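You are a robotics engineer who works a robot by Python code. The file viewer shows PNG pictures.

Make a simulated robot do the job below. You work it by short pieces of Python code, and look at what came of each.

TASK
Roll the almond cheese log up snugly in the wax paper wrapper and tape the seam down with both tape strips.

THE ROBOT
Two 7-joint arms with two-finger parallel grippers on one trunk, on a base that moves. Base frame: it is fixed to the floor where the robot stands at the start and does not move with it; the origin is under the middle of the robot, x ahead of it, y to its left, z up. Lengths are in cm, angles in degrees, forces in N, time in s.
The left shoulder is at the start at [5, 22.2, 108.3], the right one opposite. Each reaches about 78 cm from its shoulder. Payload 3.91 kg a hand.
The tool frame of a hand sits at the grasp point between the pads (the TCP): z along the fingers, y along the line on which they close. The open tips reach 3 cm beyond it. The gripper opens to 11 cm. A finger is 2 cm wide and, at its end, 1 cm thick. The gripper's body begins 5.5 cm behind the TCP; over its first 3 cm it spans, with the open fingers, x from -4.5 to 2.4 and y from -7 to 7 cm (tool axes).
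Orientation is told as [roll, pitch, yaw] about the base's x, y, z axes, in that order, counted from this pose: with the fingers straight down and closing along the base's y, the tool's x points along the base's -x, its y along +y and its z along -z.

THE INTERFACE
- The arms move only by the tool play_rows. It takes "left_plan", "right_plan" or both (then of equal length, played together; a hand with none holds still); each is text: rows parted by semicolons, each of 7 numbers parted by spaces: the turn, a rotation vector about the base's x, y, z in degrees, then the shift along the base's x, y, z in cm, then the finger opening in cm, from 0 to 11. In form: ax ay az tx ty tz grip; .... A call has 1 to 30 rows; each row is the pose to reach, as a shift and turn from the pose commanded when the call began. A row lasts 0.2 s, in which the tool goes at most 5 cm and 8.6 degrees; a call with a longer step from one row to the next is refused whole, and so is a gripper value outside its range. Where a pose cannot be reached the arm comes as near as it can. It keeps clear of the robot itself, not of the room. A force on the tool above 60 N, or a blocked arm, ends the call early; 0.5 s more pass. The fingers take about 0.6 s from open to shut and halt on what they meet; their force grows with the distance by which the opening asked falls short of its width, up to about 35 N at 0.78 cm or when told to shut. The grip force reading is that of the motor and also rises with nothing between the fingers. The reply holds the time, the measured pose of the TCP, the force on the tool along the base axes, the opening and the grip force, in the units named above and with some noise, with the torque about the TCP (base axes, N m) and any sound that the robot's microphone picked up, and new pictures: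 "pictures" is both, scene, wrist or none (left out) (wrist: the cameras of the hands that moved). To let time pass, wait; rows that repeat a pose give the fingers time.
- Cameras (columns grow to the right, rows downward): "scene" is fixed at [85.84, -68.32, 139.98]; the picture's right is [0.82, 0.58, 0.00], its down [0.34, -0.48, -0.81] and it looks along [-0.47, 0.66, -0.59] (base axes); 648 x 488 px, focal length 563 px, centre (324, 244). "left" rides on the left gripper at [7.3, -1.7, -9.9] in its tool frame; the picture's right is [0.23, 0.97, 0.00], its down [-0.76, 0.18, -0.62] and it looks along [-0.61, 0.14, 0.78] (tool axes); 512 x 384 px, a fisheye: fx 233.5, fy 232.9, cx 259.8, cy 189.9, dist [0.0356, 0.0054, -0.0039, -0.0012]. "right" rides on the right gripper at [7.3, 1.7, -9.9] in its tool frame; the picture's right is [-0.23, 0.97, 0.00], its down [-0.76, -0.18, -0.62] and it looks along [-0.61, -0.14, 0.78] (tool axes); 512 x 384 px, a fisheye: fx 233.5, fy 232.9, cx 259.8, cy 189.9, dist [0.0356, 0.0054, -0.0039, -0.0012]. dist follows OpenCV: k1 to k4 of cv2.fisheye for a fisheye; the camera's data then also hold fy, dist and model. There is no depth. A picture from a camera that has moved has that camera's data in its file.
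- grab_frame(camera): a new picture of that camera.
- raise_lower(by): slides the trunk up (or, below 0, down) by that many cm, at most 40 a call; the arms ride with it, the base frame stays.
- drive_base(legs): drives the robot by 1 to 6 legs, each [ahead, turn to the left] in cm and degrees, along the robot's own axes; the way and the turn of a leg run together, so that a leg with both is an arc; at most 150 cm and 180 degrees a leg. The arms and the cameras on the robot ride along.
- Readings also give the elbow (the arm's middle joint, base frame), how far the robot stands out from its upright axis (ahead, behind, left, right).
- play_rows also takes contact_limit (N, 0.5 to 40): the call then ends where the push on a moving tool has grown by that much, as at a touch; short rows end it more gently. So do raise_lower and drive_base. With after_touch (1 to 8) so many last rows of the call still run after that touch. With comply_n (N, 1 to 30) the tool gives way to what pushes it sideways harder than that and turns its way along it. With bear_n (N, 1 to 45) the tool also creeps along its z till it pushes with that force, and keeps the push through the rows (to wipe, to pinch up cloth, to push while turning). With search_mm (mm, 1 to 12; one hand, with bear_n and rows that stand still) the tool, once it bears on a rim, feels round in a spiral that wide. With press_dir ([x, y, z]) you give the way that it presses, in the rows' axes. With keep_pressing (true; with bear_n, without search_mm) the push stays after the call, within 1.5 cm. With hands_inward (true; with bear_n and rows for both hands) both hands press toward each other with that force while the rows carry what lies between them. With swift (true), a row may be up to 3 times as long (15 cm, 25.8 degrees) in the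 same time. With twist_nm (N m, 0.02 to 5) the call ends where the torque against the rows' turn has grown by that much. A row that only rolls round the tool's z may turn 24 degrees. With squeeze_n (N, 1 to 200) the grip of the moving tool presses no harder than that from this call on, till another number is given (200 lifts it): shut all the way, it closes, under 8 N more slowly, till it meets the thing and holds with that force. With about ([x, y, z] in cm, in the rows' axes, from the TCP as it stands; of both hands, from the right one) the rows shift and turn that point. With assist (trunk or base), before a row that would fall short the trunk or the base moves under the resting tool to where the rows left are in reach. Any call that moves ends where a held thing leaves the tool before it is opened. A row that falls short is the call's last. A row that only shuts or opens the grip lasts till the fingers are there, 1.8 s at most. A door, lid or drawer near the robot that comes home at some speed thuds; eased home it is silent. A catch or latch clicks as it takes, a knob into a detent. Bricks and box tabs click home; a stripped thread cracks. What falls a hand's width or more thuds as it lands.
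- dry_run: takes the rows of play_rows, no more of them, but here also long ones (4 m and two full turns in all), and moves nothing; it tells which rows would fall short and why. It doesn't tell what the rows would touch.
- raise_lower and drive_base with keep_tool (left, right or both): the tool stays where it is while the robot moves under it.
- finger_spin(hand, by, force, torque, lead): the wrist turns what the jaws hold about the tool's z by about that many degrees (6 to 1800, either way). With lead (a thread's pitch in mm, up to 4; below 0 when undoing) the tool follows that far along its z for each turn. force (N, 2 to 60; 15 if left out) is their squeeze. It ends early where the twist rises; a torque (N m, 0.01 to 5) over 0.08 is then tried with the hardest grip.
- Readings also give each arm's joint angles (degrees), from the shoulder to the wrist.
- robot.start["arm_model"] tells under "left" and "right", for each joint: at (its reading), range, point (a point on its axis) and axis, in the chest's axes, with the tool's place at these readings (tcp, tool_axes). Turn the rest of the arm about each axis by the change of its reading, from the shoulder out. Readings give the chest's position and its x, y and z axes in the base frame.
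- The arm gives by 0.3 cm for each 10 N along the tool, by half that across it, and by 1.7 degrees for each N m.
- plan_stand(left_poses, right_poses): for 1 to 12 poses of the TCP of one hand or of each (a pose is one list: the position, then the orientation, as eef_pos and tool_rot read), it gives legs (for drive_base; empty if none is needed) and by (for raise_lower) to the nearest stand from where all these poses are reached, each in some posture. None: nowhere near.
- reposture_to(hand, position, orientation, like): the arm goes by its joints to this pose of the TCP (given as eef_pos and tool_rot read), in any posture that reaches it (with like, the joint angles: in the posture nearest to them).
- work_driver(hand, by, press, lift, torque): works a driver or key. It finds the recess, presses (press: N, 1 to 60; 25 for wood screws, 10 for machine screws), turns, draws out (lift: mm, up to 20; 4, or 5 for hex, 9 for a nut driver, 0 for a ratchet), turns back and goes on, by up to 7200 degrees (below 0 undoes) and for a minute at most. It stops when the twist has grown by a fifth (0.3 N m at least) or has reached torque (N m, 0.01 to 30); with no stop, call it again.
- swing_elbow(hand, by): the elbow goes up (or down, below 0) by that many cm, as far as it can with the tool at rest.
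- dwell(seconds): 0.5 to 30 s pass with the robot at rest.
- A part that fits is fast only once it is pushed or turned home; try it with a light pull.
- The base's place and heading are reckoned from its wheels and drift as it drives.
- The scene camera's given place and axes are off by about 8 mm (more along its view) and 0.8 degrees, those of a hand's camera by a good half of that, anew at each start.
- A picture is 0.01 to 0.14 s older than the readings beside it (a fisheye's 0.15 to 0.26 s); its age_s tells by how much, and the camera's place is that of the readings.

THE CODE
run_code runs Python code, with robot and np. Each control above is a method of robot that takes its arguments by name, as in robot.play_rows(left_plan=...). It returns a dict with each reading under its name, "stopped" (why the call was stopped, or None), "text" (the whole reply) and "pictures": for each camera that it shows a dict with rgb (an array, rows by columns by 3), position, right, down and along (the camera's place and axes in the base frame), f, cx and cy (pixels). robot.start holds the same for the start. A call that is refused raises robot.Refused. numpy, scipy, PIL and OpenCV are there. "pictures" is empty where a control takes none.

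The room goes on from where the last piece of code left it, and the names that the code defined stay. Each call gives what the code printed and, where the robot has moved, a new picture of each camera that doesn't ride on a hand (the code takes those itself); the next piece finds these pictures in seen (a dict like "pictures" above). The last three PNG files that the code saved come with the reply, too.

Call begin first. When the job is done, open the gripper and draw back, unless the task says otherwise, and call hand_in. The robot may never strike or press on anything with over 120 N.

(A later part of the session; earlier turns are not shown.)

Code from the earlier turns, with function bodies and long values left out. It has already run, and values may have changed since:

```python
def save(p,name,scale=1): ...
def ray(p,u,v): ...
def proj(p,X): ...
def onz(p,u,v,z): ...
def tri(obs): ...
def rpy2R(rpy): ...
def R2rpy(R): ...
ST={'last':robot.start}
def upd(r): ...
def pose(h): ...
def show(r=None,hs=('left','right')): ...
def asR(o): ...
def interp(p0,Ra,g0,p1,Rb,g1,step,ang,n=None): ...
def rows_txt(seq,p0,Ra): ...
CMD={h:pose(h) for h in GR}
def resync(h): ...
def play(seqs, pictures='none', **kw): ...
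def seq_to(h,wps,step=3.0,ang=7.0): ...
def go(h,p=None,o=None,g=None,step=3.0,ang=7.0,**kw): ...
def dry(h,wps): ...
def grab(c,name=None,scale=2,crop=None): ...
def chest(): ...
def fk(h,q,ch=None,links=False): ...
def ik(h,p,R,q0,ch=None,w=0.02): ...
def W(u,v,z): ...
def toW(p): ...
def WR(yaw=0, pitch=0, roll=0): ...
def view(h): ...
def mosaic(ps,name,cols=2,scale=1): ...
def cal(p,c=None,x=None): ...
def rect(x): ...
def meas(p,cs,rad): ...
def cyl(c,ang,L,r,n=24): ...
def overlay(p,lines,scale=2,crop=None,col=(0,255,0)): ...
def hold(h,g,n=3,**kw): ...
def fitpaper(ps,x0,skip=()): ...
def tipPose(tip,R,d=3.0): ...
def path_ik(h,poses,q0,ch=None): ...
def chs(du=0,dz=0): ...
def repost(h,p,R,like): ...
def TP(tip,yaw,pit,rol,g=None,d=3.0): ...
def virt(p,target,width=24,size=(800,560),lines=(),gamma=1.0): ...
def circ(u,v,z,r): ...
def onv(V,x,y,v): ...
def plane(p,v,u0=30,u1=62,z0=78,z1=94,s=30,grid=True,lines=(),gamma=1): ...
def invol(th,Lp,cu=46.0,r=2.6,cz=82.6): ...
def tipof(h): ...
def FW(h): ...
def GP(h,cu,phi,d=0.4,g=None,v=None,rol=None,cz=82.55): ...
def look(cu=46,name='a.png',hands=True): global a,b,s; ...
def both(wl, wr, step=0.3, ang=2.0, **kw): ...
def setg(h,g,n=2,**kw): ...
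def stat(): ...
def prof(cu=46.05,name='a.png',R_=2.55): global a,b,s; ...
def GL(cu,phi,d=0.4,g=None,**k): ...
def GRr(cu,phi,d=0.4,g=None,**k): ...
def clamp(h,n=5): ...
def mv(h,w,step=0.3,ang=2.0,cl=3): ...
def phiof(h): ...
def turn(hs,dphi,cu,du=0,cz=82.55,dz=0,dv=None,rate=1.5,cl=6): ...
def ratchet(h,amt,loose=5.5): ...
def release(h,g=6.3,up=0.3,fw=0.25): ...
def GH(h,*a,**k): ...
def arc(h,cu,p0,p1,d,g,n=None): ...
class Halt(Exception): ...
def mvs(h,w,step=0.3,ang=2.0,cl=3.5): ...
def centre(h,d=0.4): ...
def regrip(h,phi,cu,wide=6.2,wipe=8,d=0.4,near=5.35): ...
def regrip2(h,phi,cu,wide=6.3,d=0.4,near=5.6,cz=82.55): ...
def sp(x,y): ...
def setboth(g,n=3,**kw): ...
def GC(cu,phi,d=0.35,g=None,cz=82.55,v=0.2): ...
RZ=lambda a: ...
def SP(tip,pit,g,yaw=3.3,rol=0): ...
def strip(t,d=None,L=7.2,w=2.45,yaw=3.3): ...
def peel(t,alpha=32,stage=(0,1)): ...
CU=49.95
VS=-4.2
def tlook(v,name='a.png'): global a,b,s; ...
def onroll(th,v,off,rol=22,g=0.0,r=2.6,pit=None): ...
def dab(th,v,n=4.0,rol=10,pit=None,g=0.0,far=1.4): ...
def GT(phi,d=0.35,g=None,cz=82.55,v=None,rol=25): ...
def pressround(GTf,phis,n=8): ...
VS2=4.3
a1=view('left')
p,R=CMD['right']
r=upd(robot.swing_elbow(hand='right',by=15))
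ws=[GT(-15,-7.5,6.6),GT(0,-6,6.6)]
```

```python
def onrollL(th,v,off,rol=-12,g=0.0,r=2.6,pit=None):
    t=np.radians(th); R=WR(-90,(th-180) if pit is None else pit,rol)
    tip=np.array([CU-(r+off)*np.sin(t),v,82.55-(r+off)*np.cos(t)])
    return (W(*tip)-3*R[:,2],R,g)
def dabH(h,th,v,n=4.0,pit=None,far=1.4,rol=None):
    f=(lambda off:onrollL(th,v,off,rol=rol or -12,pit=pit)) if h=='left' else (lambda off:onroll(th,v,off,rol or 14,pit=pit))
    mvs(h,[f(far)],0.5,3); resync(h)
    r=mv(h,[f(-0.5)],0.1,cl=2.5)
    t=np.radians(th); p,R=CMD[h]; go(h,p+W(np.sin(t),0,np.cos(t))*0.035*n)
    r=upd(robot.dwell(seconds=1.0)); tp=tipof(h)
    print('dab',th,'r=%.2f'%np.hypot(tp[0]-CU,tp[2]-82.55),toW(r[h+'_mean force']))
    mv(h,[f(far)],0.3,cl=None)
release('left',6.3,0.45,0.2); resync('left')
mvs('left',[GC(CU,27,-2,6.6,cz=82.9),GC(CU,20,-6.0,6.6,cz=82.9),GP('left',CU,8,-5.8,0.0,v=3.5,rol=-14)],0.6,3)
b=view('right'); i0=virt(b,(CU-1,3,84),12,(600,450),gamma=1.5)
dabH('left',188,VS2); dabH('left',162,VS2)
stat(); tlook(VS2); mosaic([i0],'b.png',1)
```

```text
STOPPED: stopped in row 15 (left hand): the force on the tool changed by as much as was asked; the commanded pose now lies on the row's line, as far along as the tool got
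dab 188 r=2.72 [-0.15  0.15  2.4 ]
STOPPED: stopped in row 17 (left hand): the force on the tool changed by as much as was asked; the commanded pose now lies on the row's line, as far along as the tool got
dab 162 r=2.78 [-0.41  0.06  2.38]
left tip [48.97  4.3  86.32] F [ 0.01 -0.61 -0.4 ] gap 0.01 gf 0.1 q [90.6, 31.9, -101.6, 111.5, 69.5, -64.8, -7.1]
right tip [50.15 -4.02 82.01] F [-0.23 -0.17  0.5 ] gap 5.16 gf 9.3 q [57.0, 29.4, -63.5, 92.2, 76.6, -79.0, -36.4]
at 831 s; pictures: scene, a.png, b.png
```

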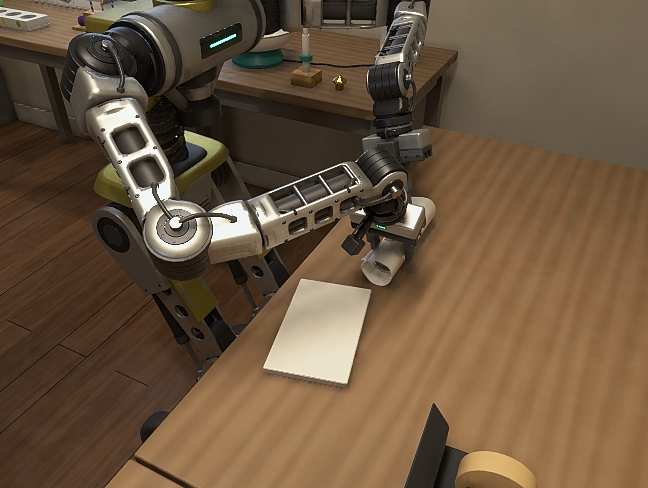

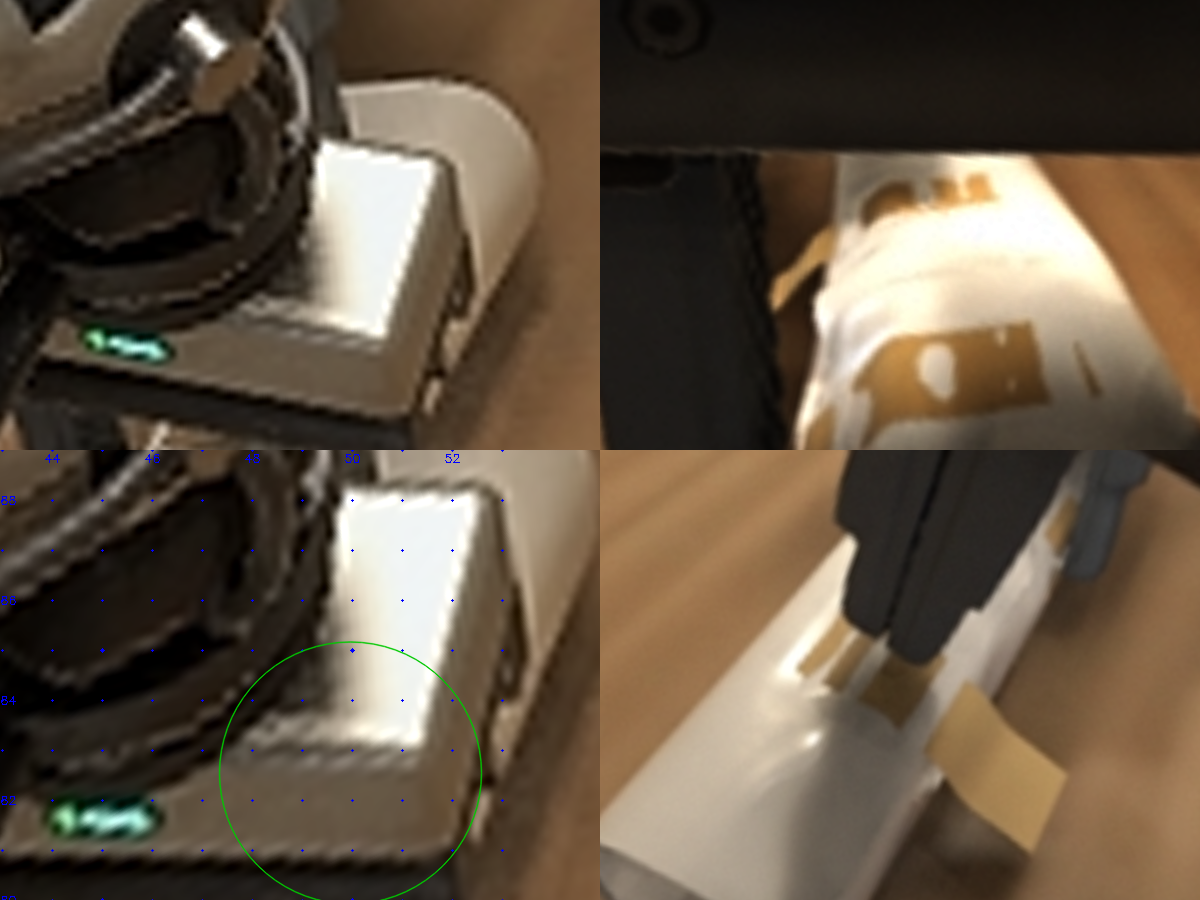

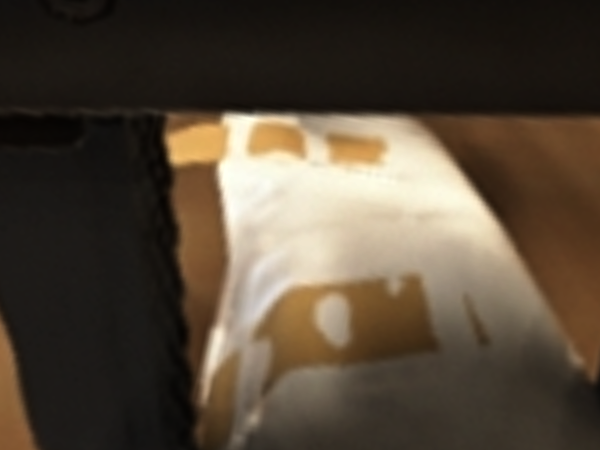

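```python
p,R=CMD['right']; go('right',p+W(-0.18,0,0)); print(centre('right',0.6))
def GT2(phi,d=0.35,g=None,cz=82.55): return GP('left',CU,phi,d,g,v=VS2,rol=-12,cz=cz)
mvs('left',[onrollL(170,VS2,2.5),GT2(10,-5.5,5.0),GT2(27,-4.8,5.8,cz=82.65)],0.6,3); resync('left')
setg('left',5.65)
mvs('left',[GT2(27,-1.0,5.65,cz=82.65)],0.2)
mvs('left',[GT2(27,0.3,5.6,cz=82.6)],0.12,cl=4)
stat(); tlook(VS2)
```

```text
[49.91 -4.15 82.59]
left tip [49.8   4.38 82.43] F [-0.2   0.03 -0.2 ] gap 5.66 gf 0.4 q [81.0, 13.2, -95.1, 56.7, 113.8, -90.6, -45.3]
right tip [49.9  -3.9  82.04] F [ 0.2  -0.03 -0.6 ] gap 5.16 gf 9.2 q [57.3, 29.6, -63.3, 92.9, 76.8, -79.4, -35.8]
at 845 s; pictures: scene, a.png
```

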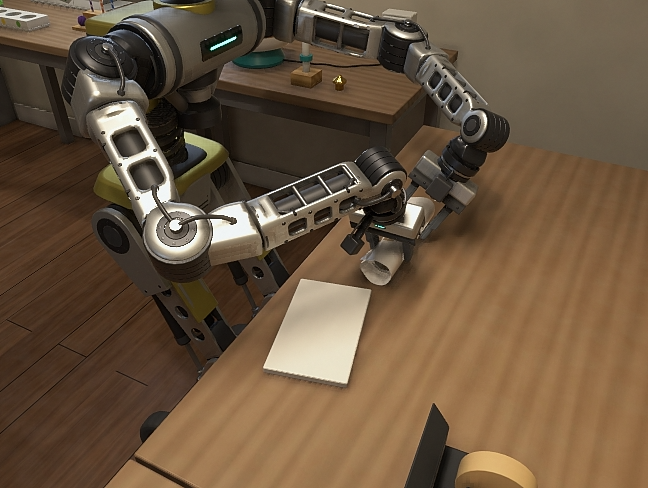

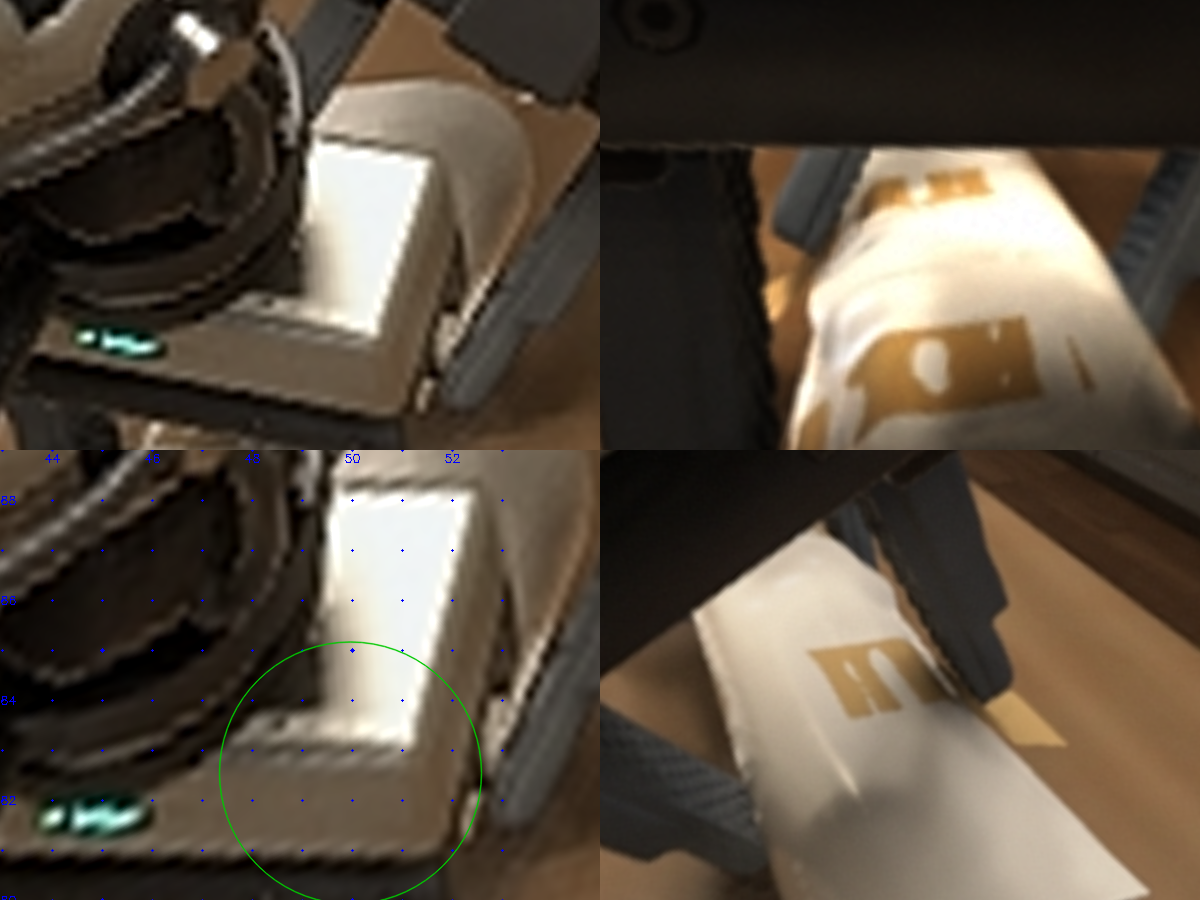

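```python
setg('left',5.33)
mvs('left',[GT2(p,0.35,5.33) for p in np.linspace(27,-29,12)[1:]],0.3,2,cl=4)
clamp('left',8); robot.dwell(seconds=0.6); print(ST['last']['left_finger_gap'])
for ph in [-15,-1,12,26]:
    setg('left',5.7); mvs('left',[GT2(ph,0.35,5.7,cz=82.6)],0.3,2.5,cl=4); clamp('left',8); robot.dwell(seconds=0.6); print(ph,ST['last']['left_finger_gap'])
release('left',6.6,0.5,0.1); resync('left')
mvs('left',[GT2(20,-2,7,cz=83),GT2(5,-6,7.5,cz=83)],0.6,3)
ws=[TP((45,6,92),-90,-35,-15,8),TP((43.5,1,87.8),-90,-55,-15,8)]
dry('left',ws)
```

```text
5.14
-15 5.17
-1 5.12
12 5.18
26 5.08
every row is in reach
at 878 s; pictures: scene
```

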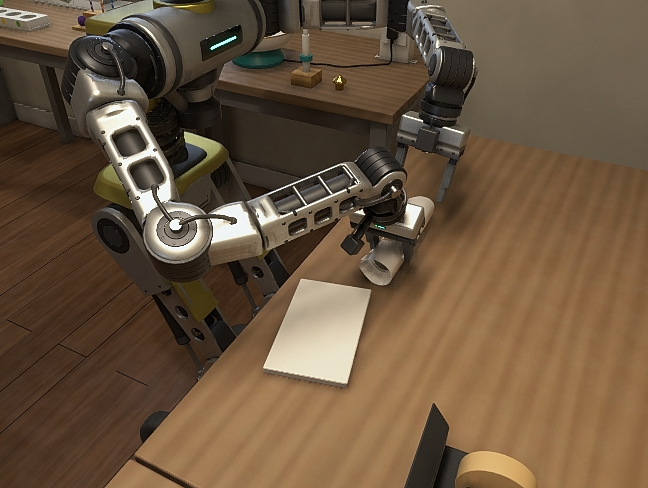

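```python
p,R=CMD['right']
play({'right':[(p,R,g) for g in (5.4,5.8,6.2,6.6,7.0)]})
upd(robot.dwell(seconds=2)); resync('right')
mvs('right',[GT(0,-2,7.5,cz=83),GT(0,-7,8,cz=83)],0.6,3)
go('right',W(46,-20,96),WR(90,-15,20),step=2,ang=4)
play({'left':seq_to('left',[TP((45,4,92),-90,-35,-12,9),TP((42.5,-3,87.8),-90,-55,-12,9)],1.5,4)},contact_limit=5); show()
a=view('left'); s=grab('scene')
mosaic([virt(a,(CU-1,1,83),26,(1100,560)),virt(s,(CU-1,-1,83),22,(1100,700))],'a.png',1)
```

```text
left pos [40.05, 3.34, 89.56] rot [55.6, -7.0, -91.5] F [0.4, 0.4, 0.0] T [-0.01, -0.02, -0.04] gap 8.99 gf 0.0 q [89.7, 7.7, -116.9, 129.4, 20.9, -94.4, 36.7]
right pos [48.32, -13.2, 96.0] rot [-15.9, -19.3, 103.7] F [-0.2, -0.3, -1.9] T [-0.02, 0.02, -0.01] gap 8.01 gf 0.1 q [59.1, 60.8, -50.5, 120.1, 83.7, -82.6, -39.5]
at 895 s; pictures: scene, a.png
```

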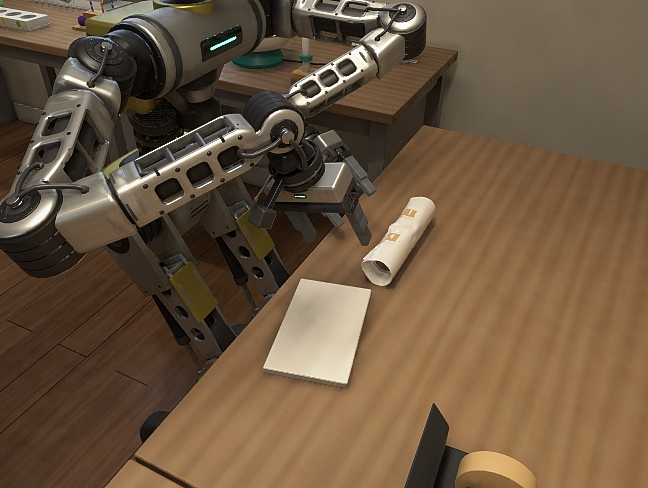

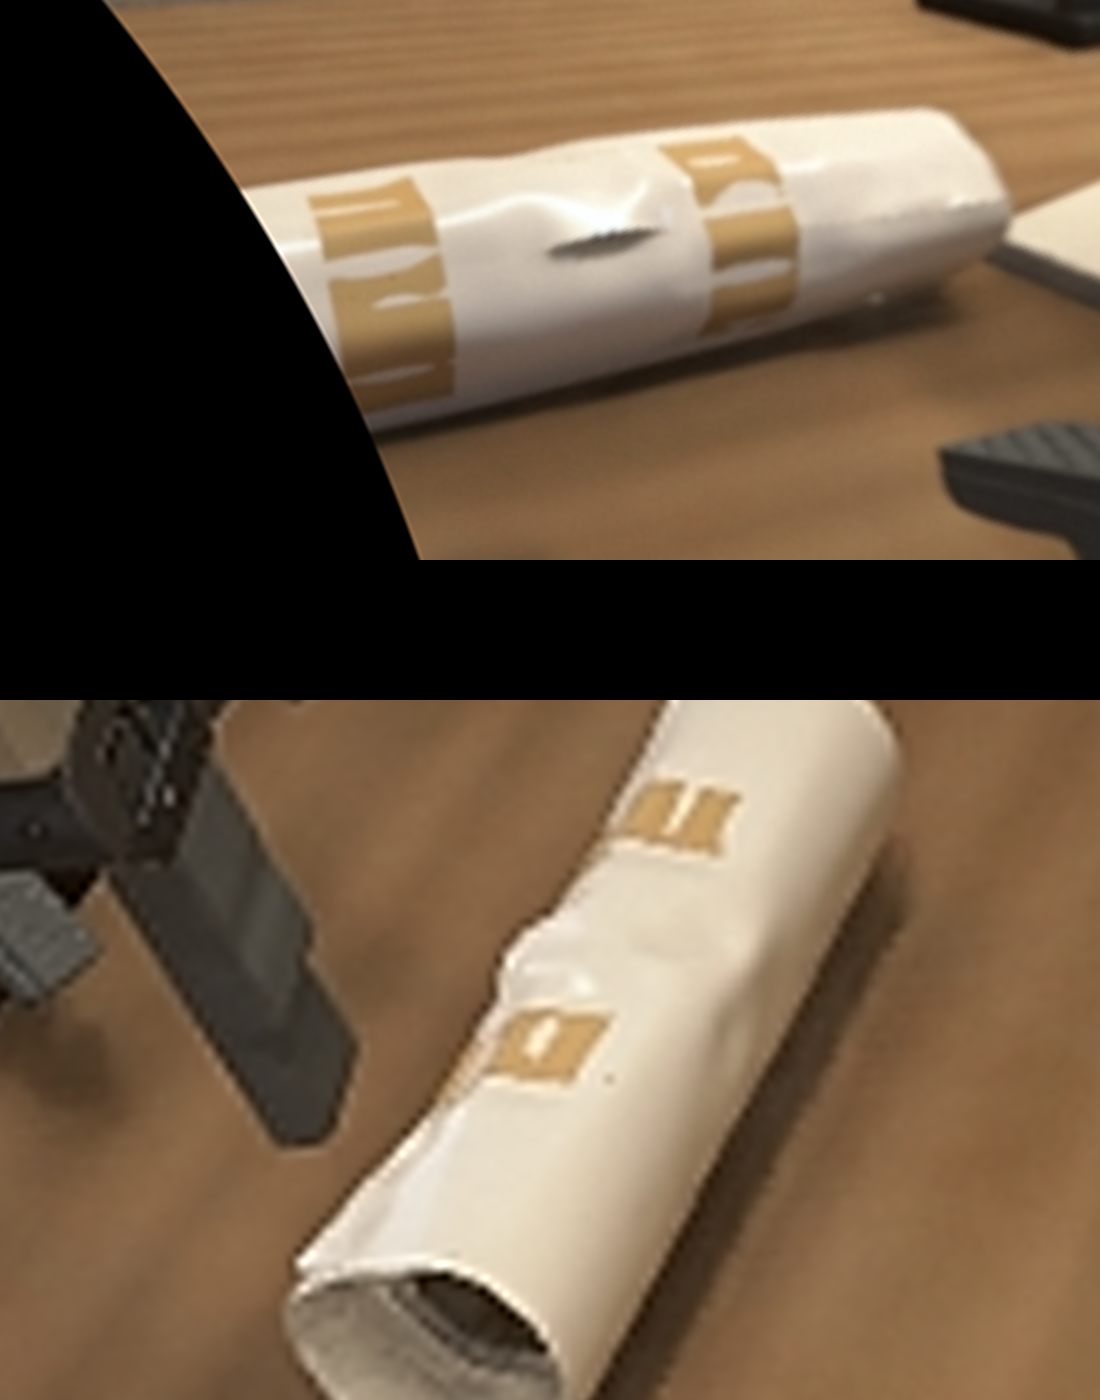

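```python
play({'left':seq_to('left',[TP((44,3,88.5),-90,-55,-15,11)],1.5,4)},contact_limit=5)
a1=view('left')
wl=[TP((46,12,94),-90,-25,-25,11),TP((CU,14,90),-90,0,-50,11)]
wr=[TP((CU,-14,90),90,0,50,11)]
dry('left',wl); dry('right',wr)
play({'left':seq_to('left',wl,1.5,4)},contact_limit=5)
play({'right':seq_to('right',wr,1.5,4)},contact_limit=5); show()
a=view('left'); b=view('right')
k=dict(u0=CU-5,u1=CU+5,z0=78.5,z1=87.5,s=55,lines=[(CU,82.55,2.55)])
mosaic([plane(b,-11.2,gamma=1.3,**k),plane(a,11.2,gamma=.7,**k),plane(b,-7.2,gamma=.8,**k),plane(a,7.1,gamma=.6,**k)],'a.png',2)
mosaic([virt(a1,(CU-1,4,83),22,(1000,520))],'b.png',1)
```

```text
every row is in reach
every row is in reach
left pos [47.07, 23.36, 92.01] rot [-0.2, -50.2, -81.6] F [-0.3, -0.4, 0.3] T [0.01, -0.01, 0.0] gap 11.01 gf 0.1 q [92.9, 56.7, -108.4, 94.6, 141.7, -51.3, -77.8]
right pos [51.73, -8.96, 91.95] rot [0.2, -50.2, 98.2] F [-0.1, 0.1, 0.9] T [0.03, -0.01, -0.03] gap 11.0 gf 0.1 q [48.0, 50.6, -45.5, 94.6, 108.3, -74.1, -60.5]
at 911 s; pictures: scene, a.png, b.png
```

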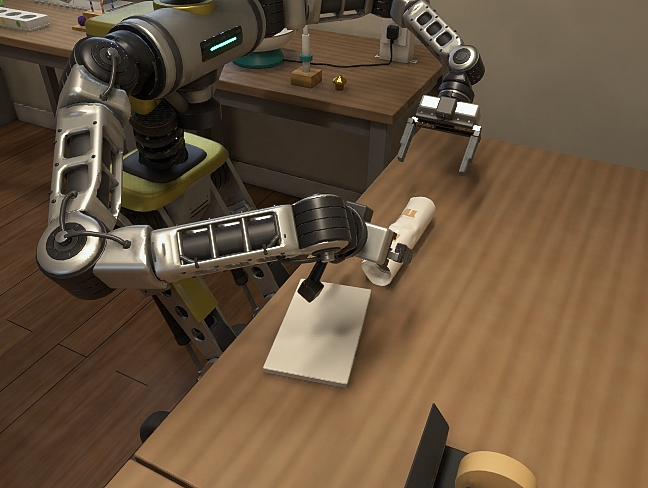

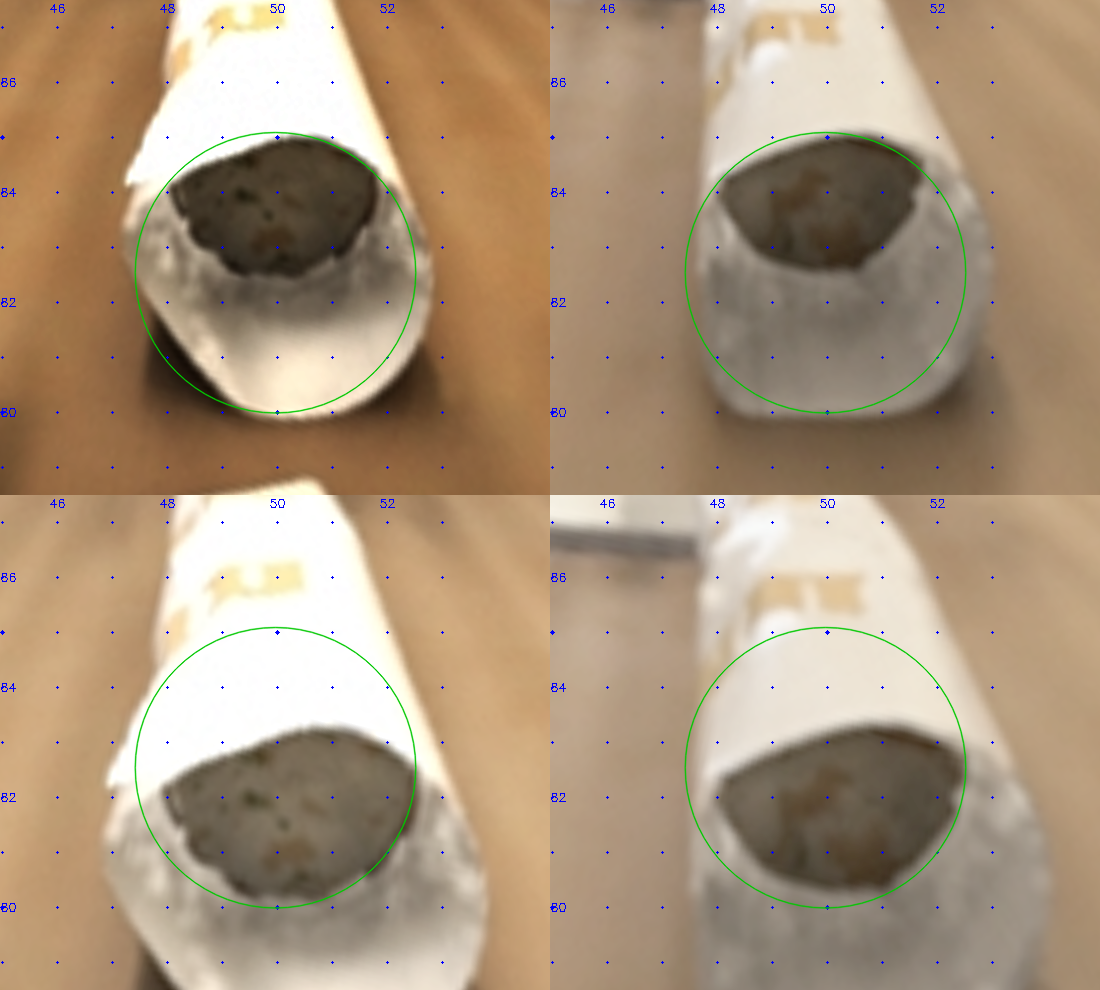

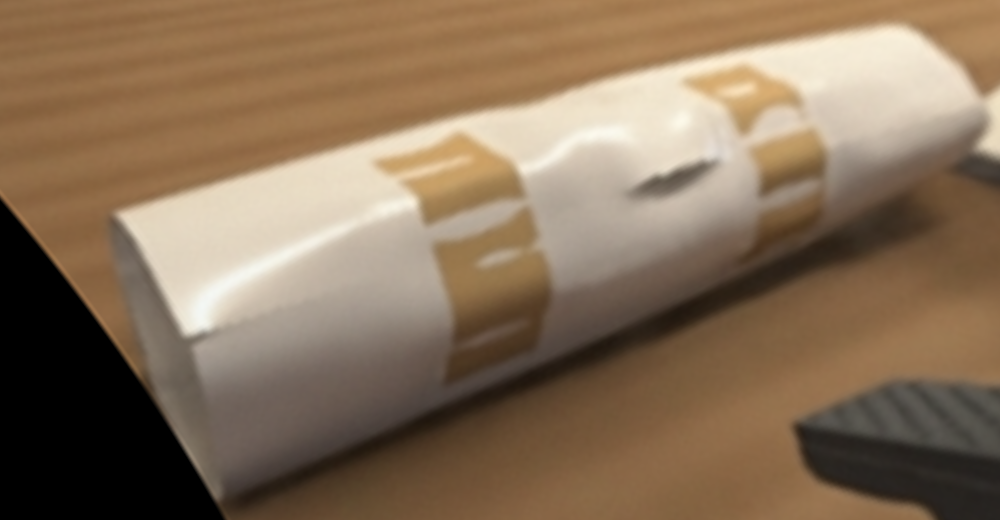

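```python
CU=50.15
play({'left':seq_to('left',[TP((CU,9,92),-90,0,-20,0.0)],1.5,4)},contact_limit=5)
play({'right':seq_to('right',[GT(-5,-8,7.5)],1.5,4)},contact_limit=5); resync('right')
mvs('right',[GT(-5,-1,7.0),GT(-5,0.4,6.4)],0.3)
clamp('right',7); stat(); print(centre('right'))
for th in (190,171): dabH('left',th,VS2,n=7,rol=-3)
turn(['right'],30,CU,rate=2); stat()
for th in (182,165): dabH('left',th,VS2,n=6,rol=-3)
a=view('left'); s=grab('scene'); b=view('right')
mosaic([virt(a,(CU-1,3,84),14,(600,450)),virt(b,(CU-1,-2,84),14,(600,450),gamma=1.5)],'a.png',2)
```

```text
left tip [50.19  9.09 92.25] F [-0.51 -0.73  0.2 ] gap 0.0 gf 8.8 q [114.4, 34.1, -121.9, 97.1, 122.7, -55.8, -42.3]
right tip [50.26 -4.11 82.21] F [-0.24  0.44 -0.4 ] gap 5.17 gf 9.0 q [57.5, 32.1, -65.4, 97.0, 73.5, -74.7, -34.6]
[50.23 -4.28 82.57]
STOPPED: stopped in row 18 (left hand): the force on the tool changed by as much as was asked; the commanded pose now lies on the row's line, as far along as the tool got
dab 190 r=2.63 [-0.16  0.12  3.72]
STOPPED: stopped in row 17 (left hand): the force on the tool changed by as much as was asked; the commanded pose now lies on the row's line, as far along as the tool got
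dab 171 r=2.58 [-0.84 -0.44  4.78]
left tip [49.63  4.39 86.5 ] F [ 0.75 -0.41 -0.7 ] gap 0.0 gf 8.5 q [112.9, 15.7, -125.4, 99.4, 100.5, -54.4, -14.0]
right tip [50.23 -4.01 82.19] F [0.58 0.52 0.3 ] gap 5.15 gf 8.3 q [62.8, 18.7, -63.0, 64.3, 94.5, -94.7, -43.4]
STOPPED: stopped in row 16 (left hand): the force on the tool changed by as much as was asked; the commanded pose now lies on the row's line, as far along as the tool got
dab 182 r=2.67 [-0.17  0.12  4.22]
STOPPED: stopped in row 17 (left hand): the force on the tool changed by as much as was asked; the commanded pose now lies on the row's line, as far along as the tool got
dab 165 r=2.48 [-1.64 -0.14  3.98]
at 968 s; pictures: scene, a.png
```

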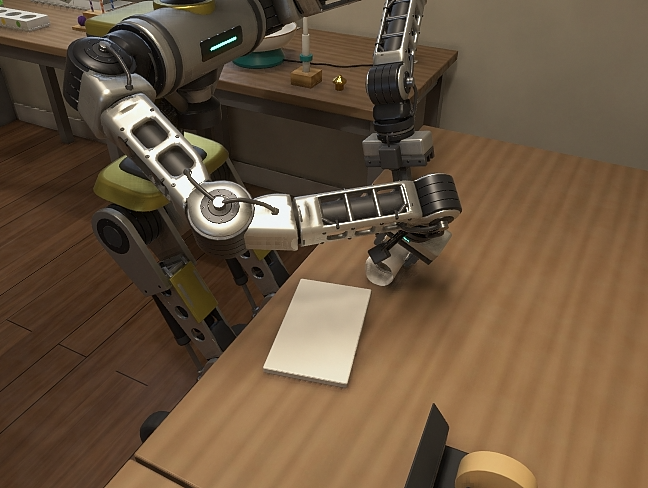

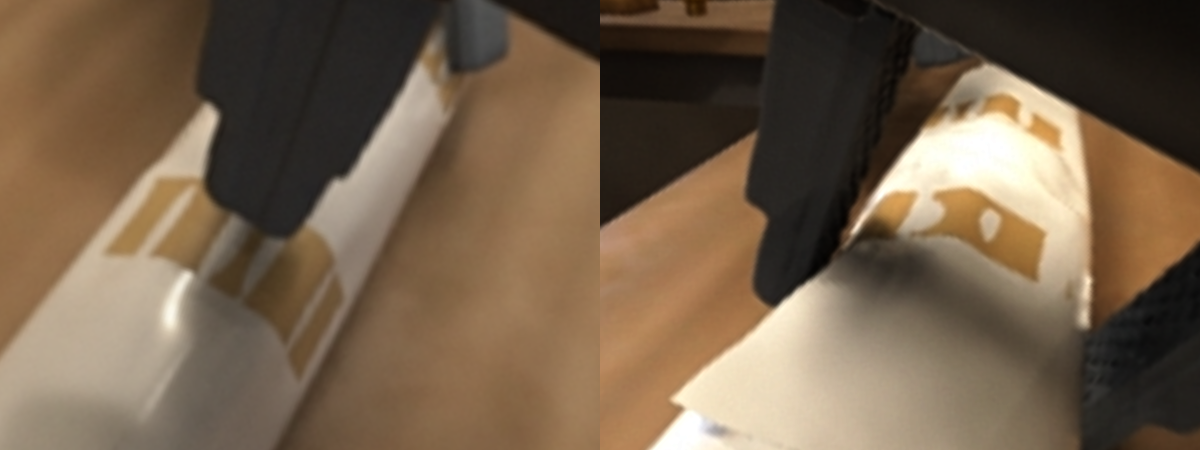

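```python
CU=50.3
mvs('left',[onrollL(170,VS2,2.5),GT2(-5,-5.5,7.0)],0.6,3); resync('left')
mvs('left',[GT2(-12,-1,6.8,cz=82.7),GT2(-17,0.35,6.2,cz=82.7)],0.3); clamp('left',8); robot.dwell(seconds=.6)
setg('left',5.8); mvs('left',[GT2(p,0.35,5.8,cz=82.65) for p in (-5,10,25)],0.3,2.5,cl=4); clamp('left',7); stat()
setg('right',5.8); resync('right'); mvs('right',[GT(p,0.35,5.8,cz=82.65) for p in (10,-5,-17)],0.3,2.5,cl=4); clamp('right',8); robot.dwell(seconds=.6)
release('right',6.6,0.5,-0.1); resync('right')
mvs('right',[GT(-10,-2,7,cz=83),GT(0,-6,7,cz=83),GT(0,-6,0,cz=83,rol=8)],0.6,3)
for th in (186,167): dabH('right',th,VS,n=7,rol=4)
turn(['left'],-30,CU,rate=2); stat()
for th in (192,172): dabH('right',th,VS,n=7,rol=4)
a=view('left'); s=grab('scene'); b=view('right')
mosaic([virt(a,(CU-1,2,84),14,(600,450)),virt(b,(CU-1,-3,84),14,(600,450),gamma=1.5)],'a.png',2)
```

```text
left tip [50.25  4.18 82.4 ] F [ 1.61 -0.03  0.1 ] gap 5.16 gf 7.0 q [88.7, 12.5, -110.1, 58.9, 126.2, -81.8, -48.2]
right tip [50.23 -4.02 82.18] F [-0.3   0.04  0.8 ] gap 5.15 gf 8.2 q [62.8, 18.7, -63.0, 64.4, 94.5, -94.7, -43.4]
STOPPED: stopped in row 17 (right hand): the force on the tool changed by as much as was asked; the commanded pose now lies on the row's line, as far along as the tool got
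dab 186 r=2.61 [-0.29 -0.11  4.61]
STOPPED: stopped in row 16 (right hand): the force on the tool changed by as much as was asked; the commanded pose now lies on the row's line, as far along as the tool got
dab 167 r=2.50 [-0.2  -0.49  4.05]
left tip [50.19  4.14 82.25] F [ 0.34 -0.45  0.4 ] gap 5.18 gf 6.9 q [101.3, 22.4, -121.0, 95.2, 99.6, -49.4, -23.4]
right tip [49.43 -4.13 86.53] F [-0.4   0.06 -0.9 ] gap 0.04 gf 23.5 q [70.2, 24.4, -74.3, 103.5, 62.7, -93.6, -16.9]
STOPPED: stopped in row 19 (right hand): the force on the tool changed by as much as was asked; the commanded pose now lies on the row's line, as far along as the tool got
dab 192 r=2.60 [1.74 0.52 6.11]
STOPPED: stopped in row 16 (right hand): the force on the tool changed by as much as was asked; the commanded pose now lies on the row's line, as far along as the tool got
dab 172 r=2.47 [-0.48 -0.27  4.41]
at 1040 s; pictures: scene, a.png
```

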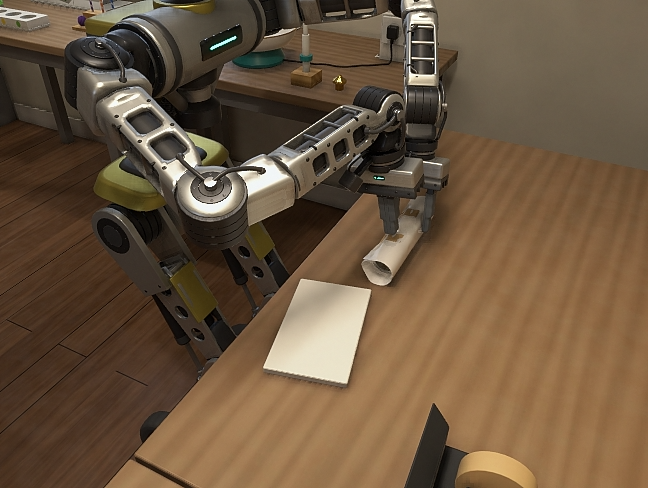

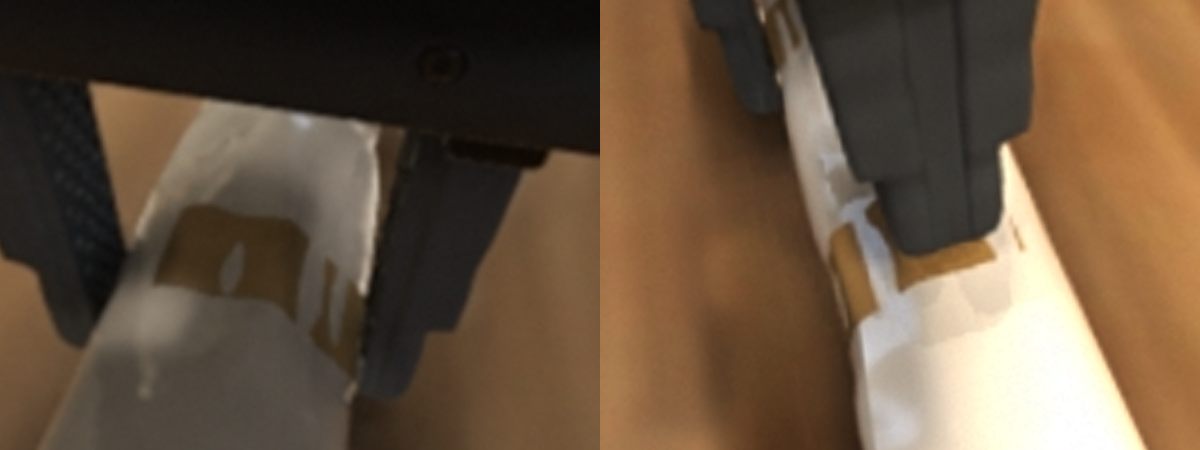

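```python
play({'right':seq_to('right',[TP((49,-7,92),90,-5,12,0),TP((46,-20,96),90,-15,20,9)],1.5,4)})
p,R=CMD['left']
play({'left':[(p,R,g) for g in (5.4,5.8,6.2,6.6,7.0)]})
upd(robot.dwell(seconds=2)); resync('left')
mvs('left',[GT2(-5,-2,7.5,cz=83),GT2(-5,-7,9,cz=83)],0.6,3)
s0=grab('scene')
play({'left':seq_to('left',[TP((44,4,92),-90,-35,-15,11),TP((43,2,88.5),-90,-55,-15,11)],1.5,4)},contact_limit=5)
a0=view('left'); upd(robot.dwell(seconds=15)); a=view('left'); s=grab('scene')
mosaic([virt(a0,(CU-1,3,83),24,(1100,450)),virt(a,(CU-1,3,83),24,(1100,450)),virt(s,(CU-1,0,83),34,(1100,620))],'a.png',1)
```

```text
at 1072 s; pictures: scene, a.png
```

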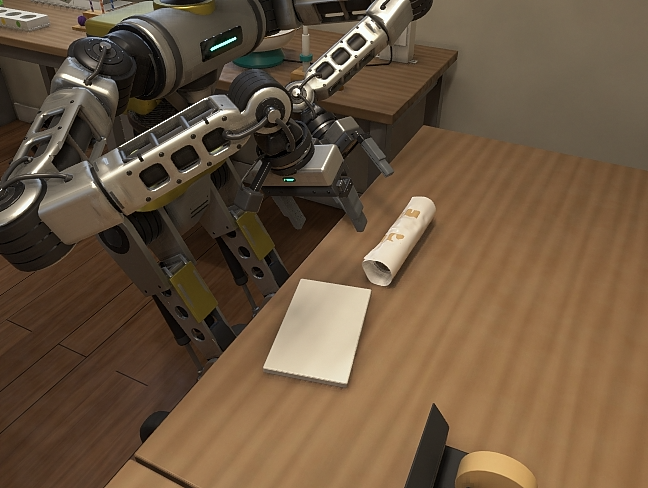

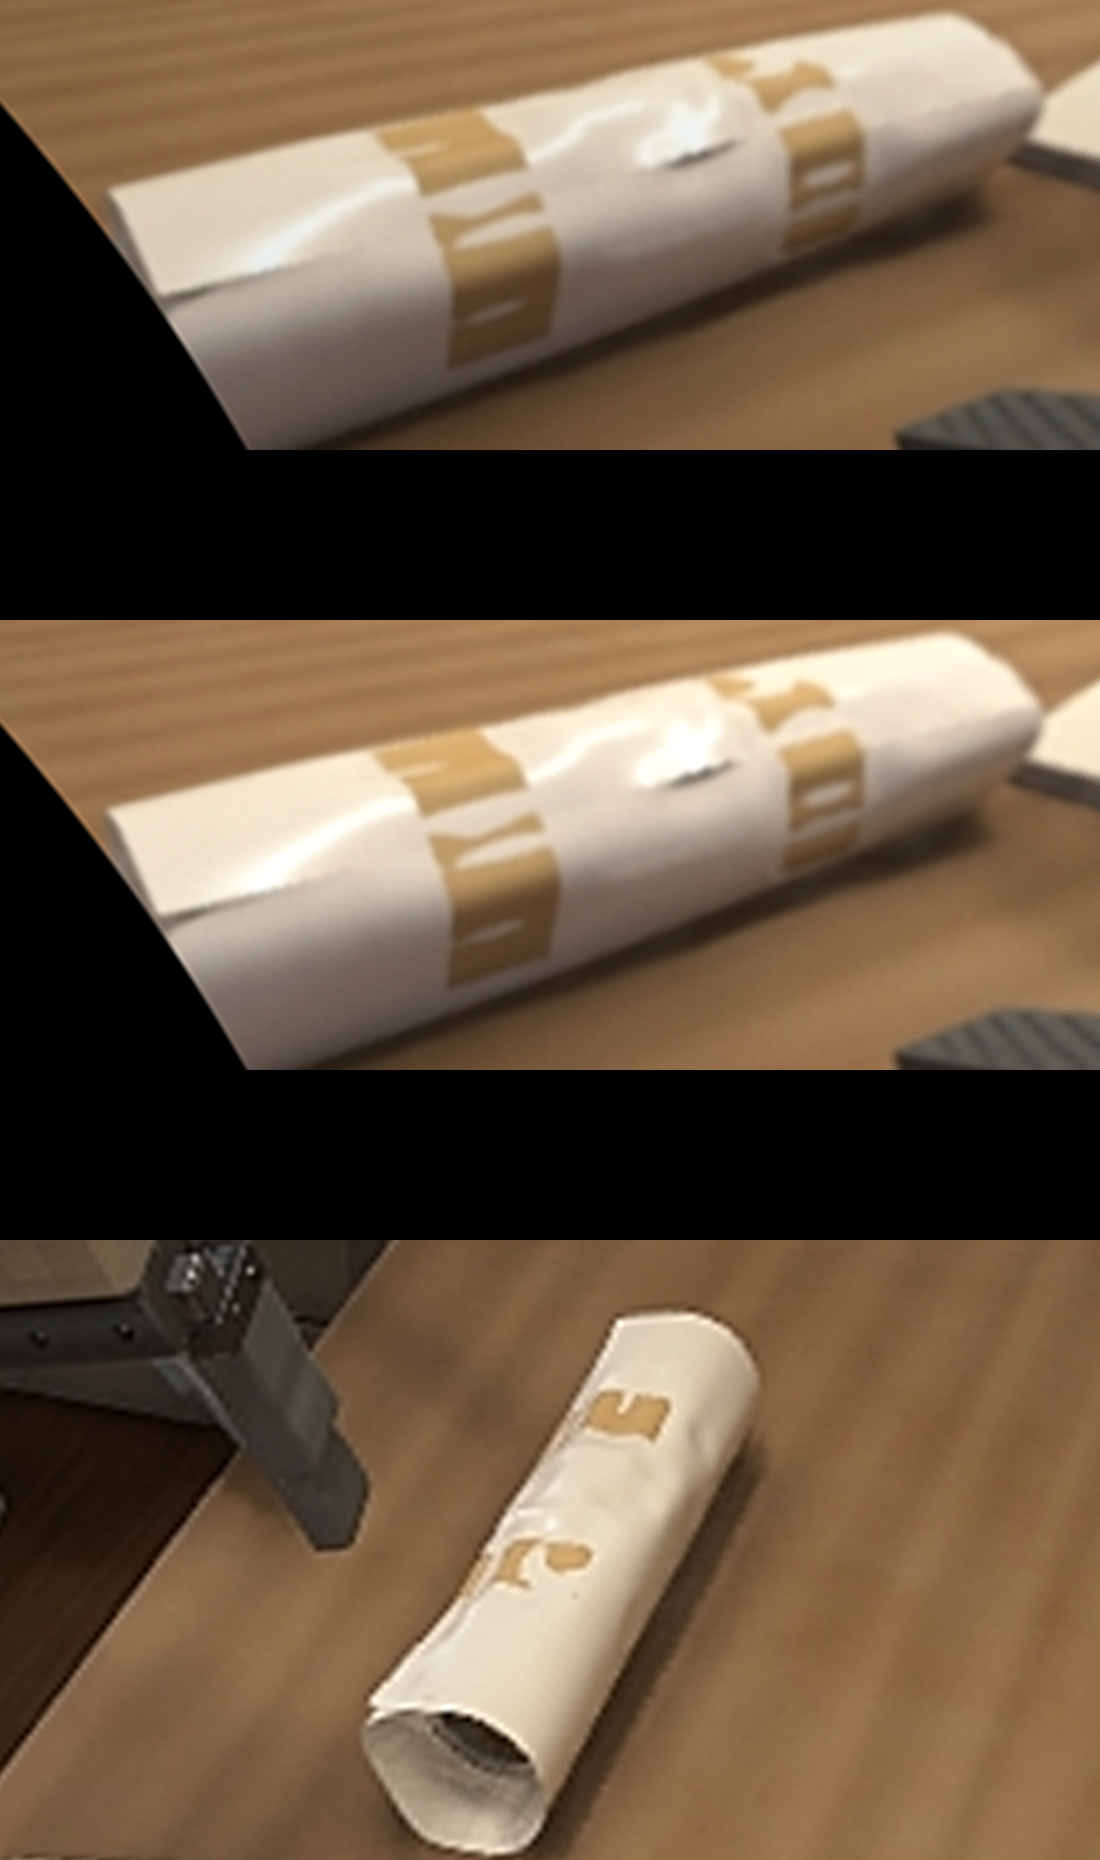

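```python
wl=[TP((44,10,95),-90,-30,-15,11),TP((42,26,102),-90,-10,-10,11)]
wr=[TP((44,-30,102),90,-10,10,11)]
dry('left',wl); dry('right',wr)
play({'left':seq_to('left',wl,2,4)}); play({'right':seq_to('right',wr,2,4)})
upd(robot.dwell(seconds=3)); show()
s=grab('scene','s.png',2)
```

```text
every row is in reach
every row is in reach
left pos [37.1, 32.17, 105.03] rot [10.2, -10.0, -83.2] F [0.6, -0.4, 0.1] T [-0.01, 0.0, 0.02] gap 10.74 gf 0.1 q [136.6, 70.4, -119.4, 121.1, 109.5, -81.3, -43.0]
right pos [47.29, -24.05, 104.86] rot [-10.3, -10.2, 99.9] F [0.4, 0.0, 0.5] T [0.02, 0.03, 0.02] gap 10.96 gf 0.1 q [69.7, 70.6, -43.2, 114.5, 96.4, -103.4, -47.7]
at 1080 s; pictures: scene, s.png
```

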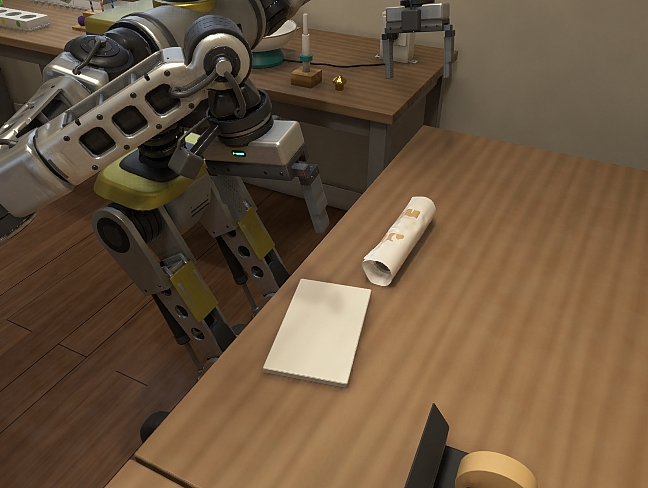

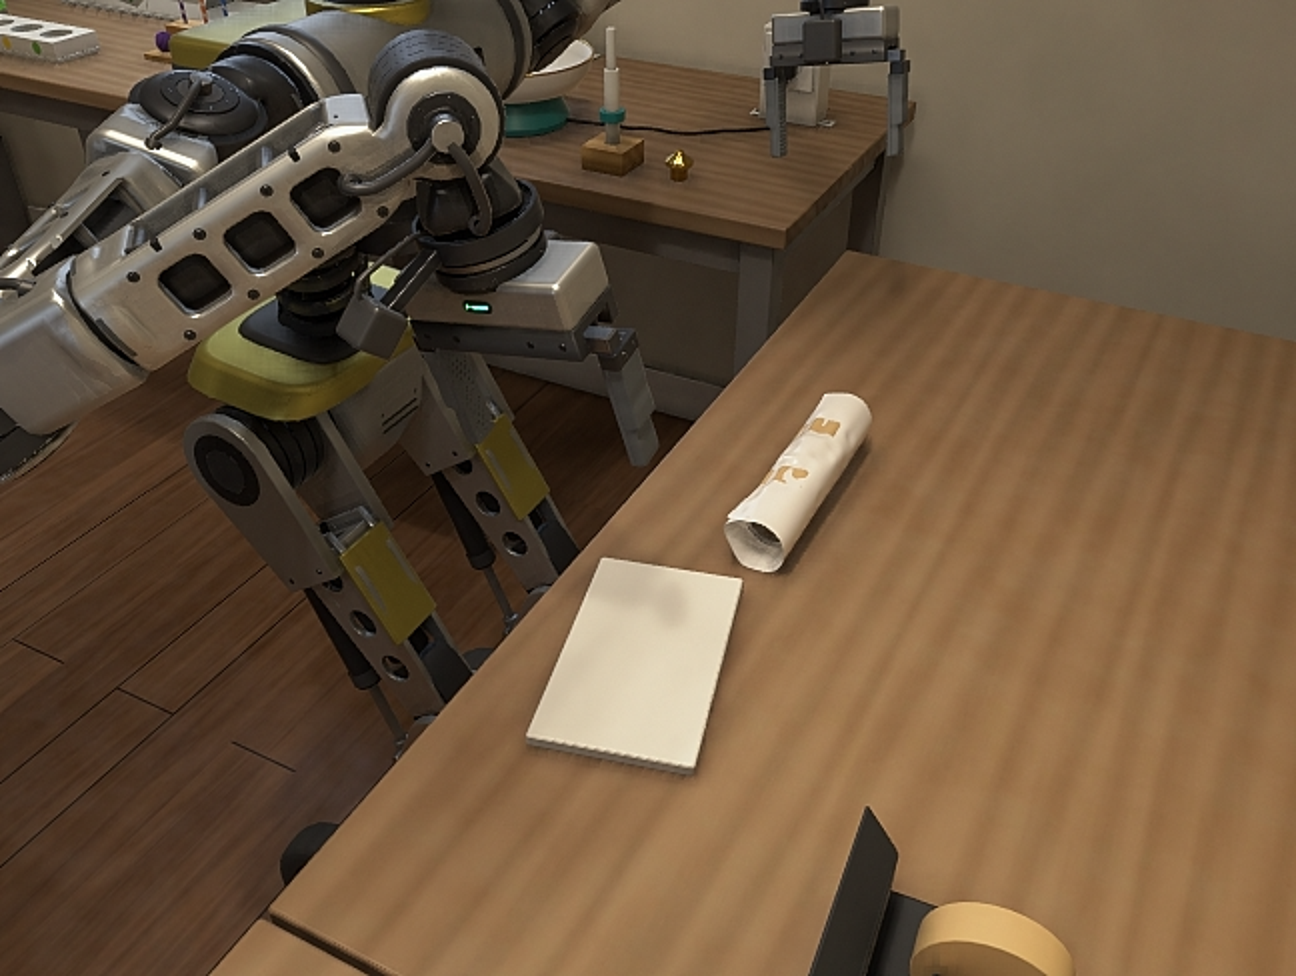

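Request:
hand_in()

```text
Handed in.
```

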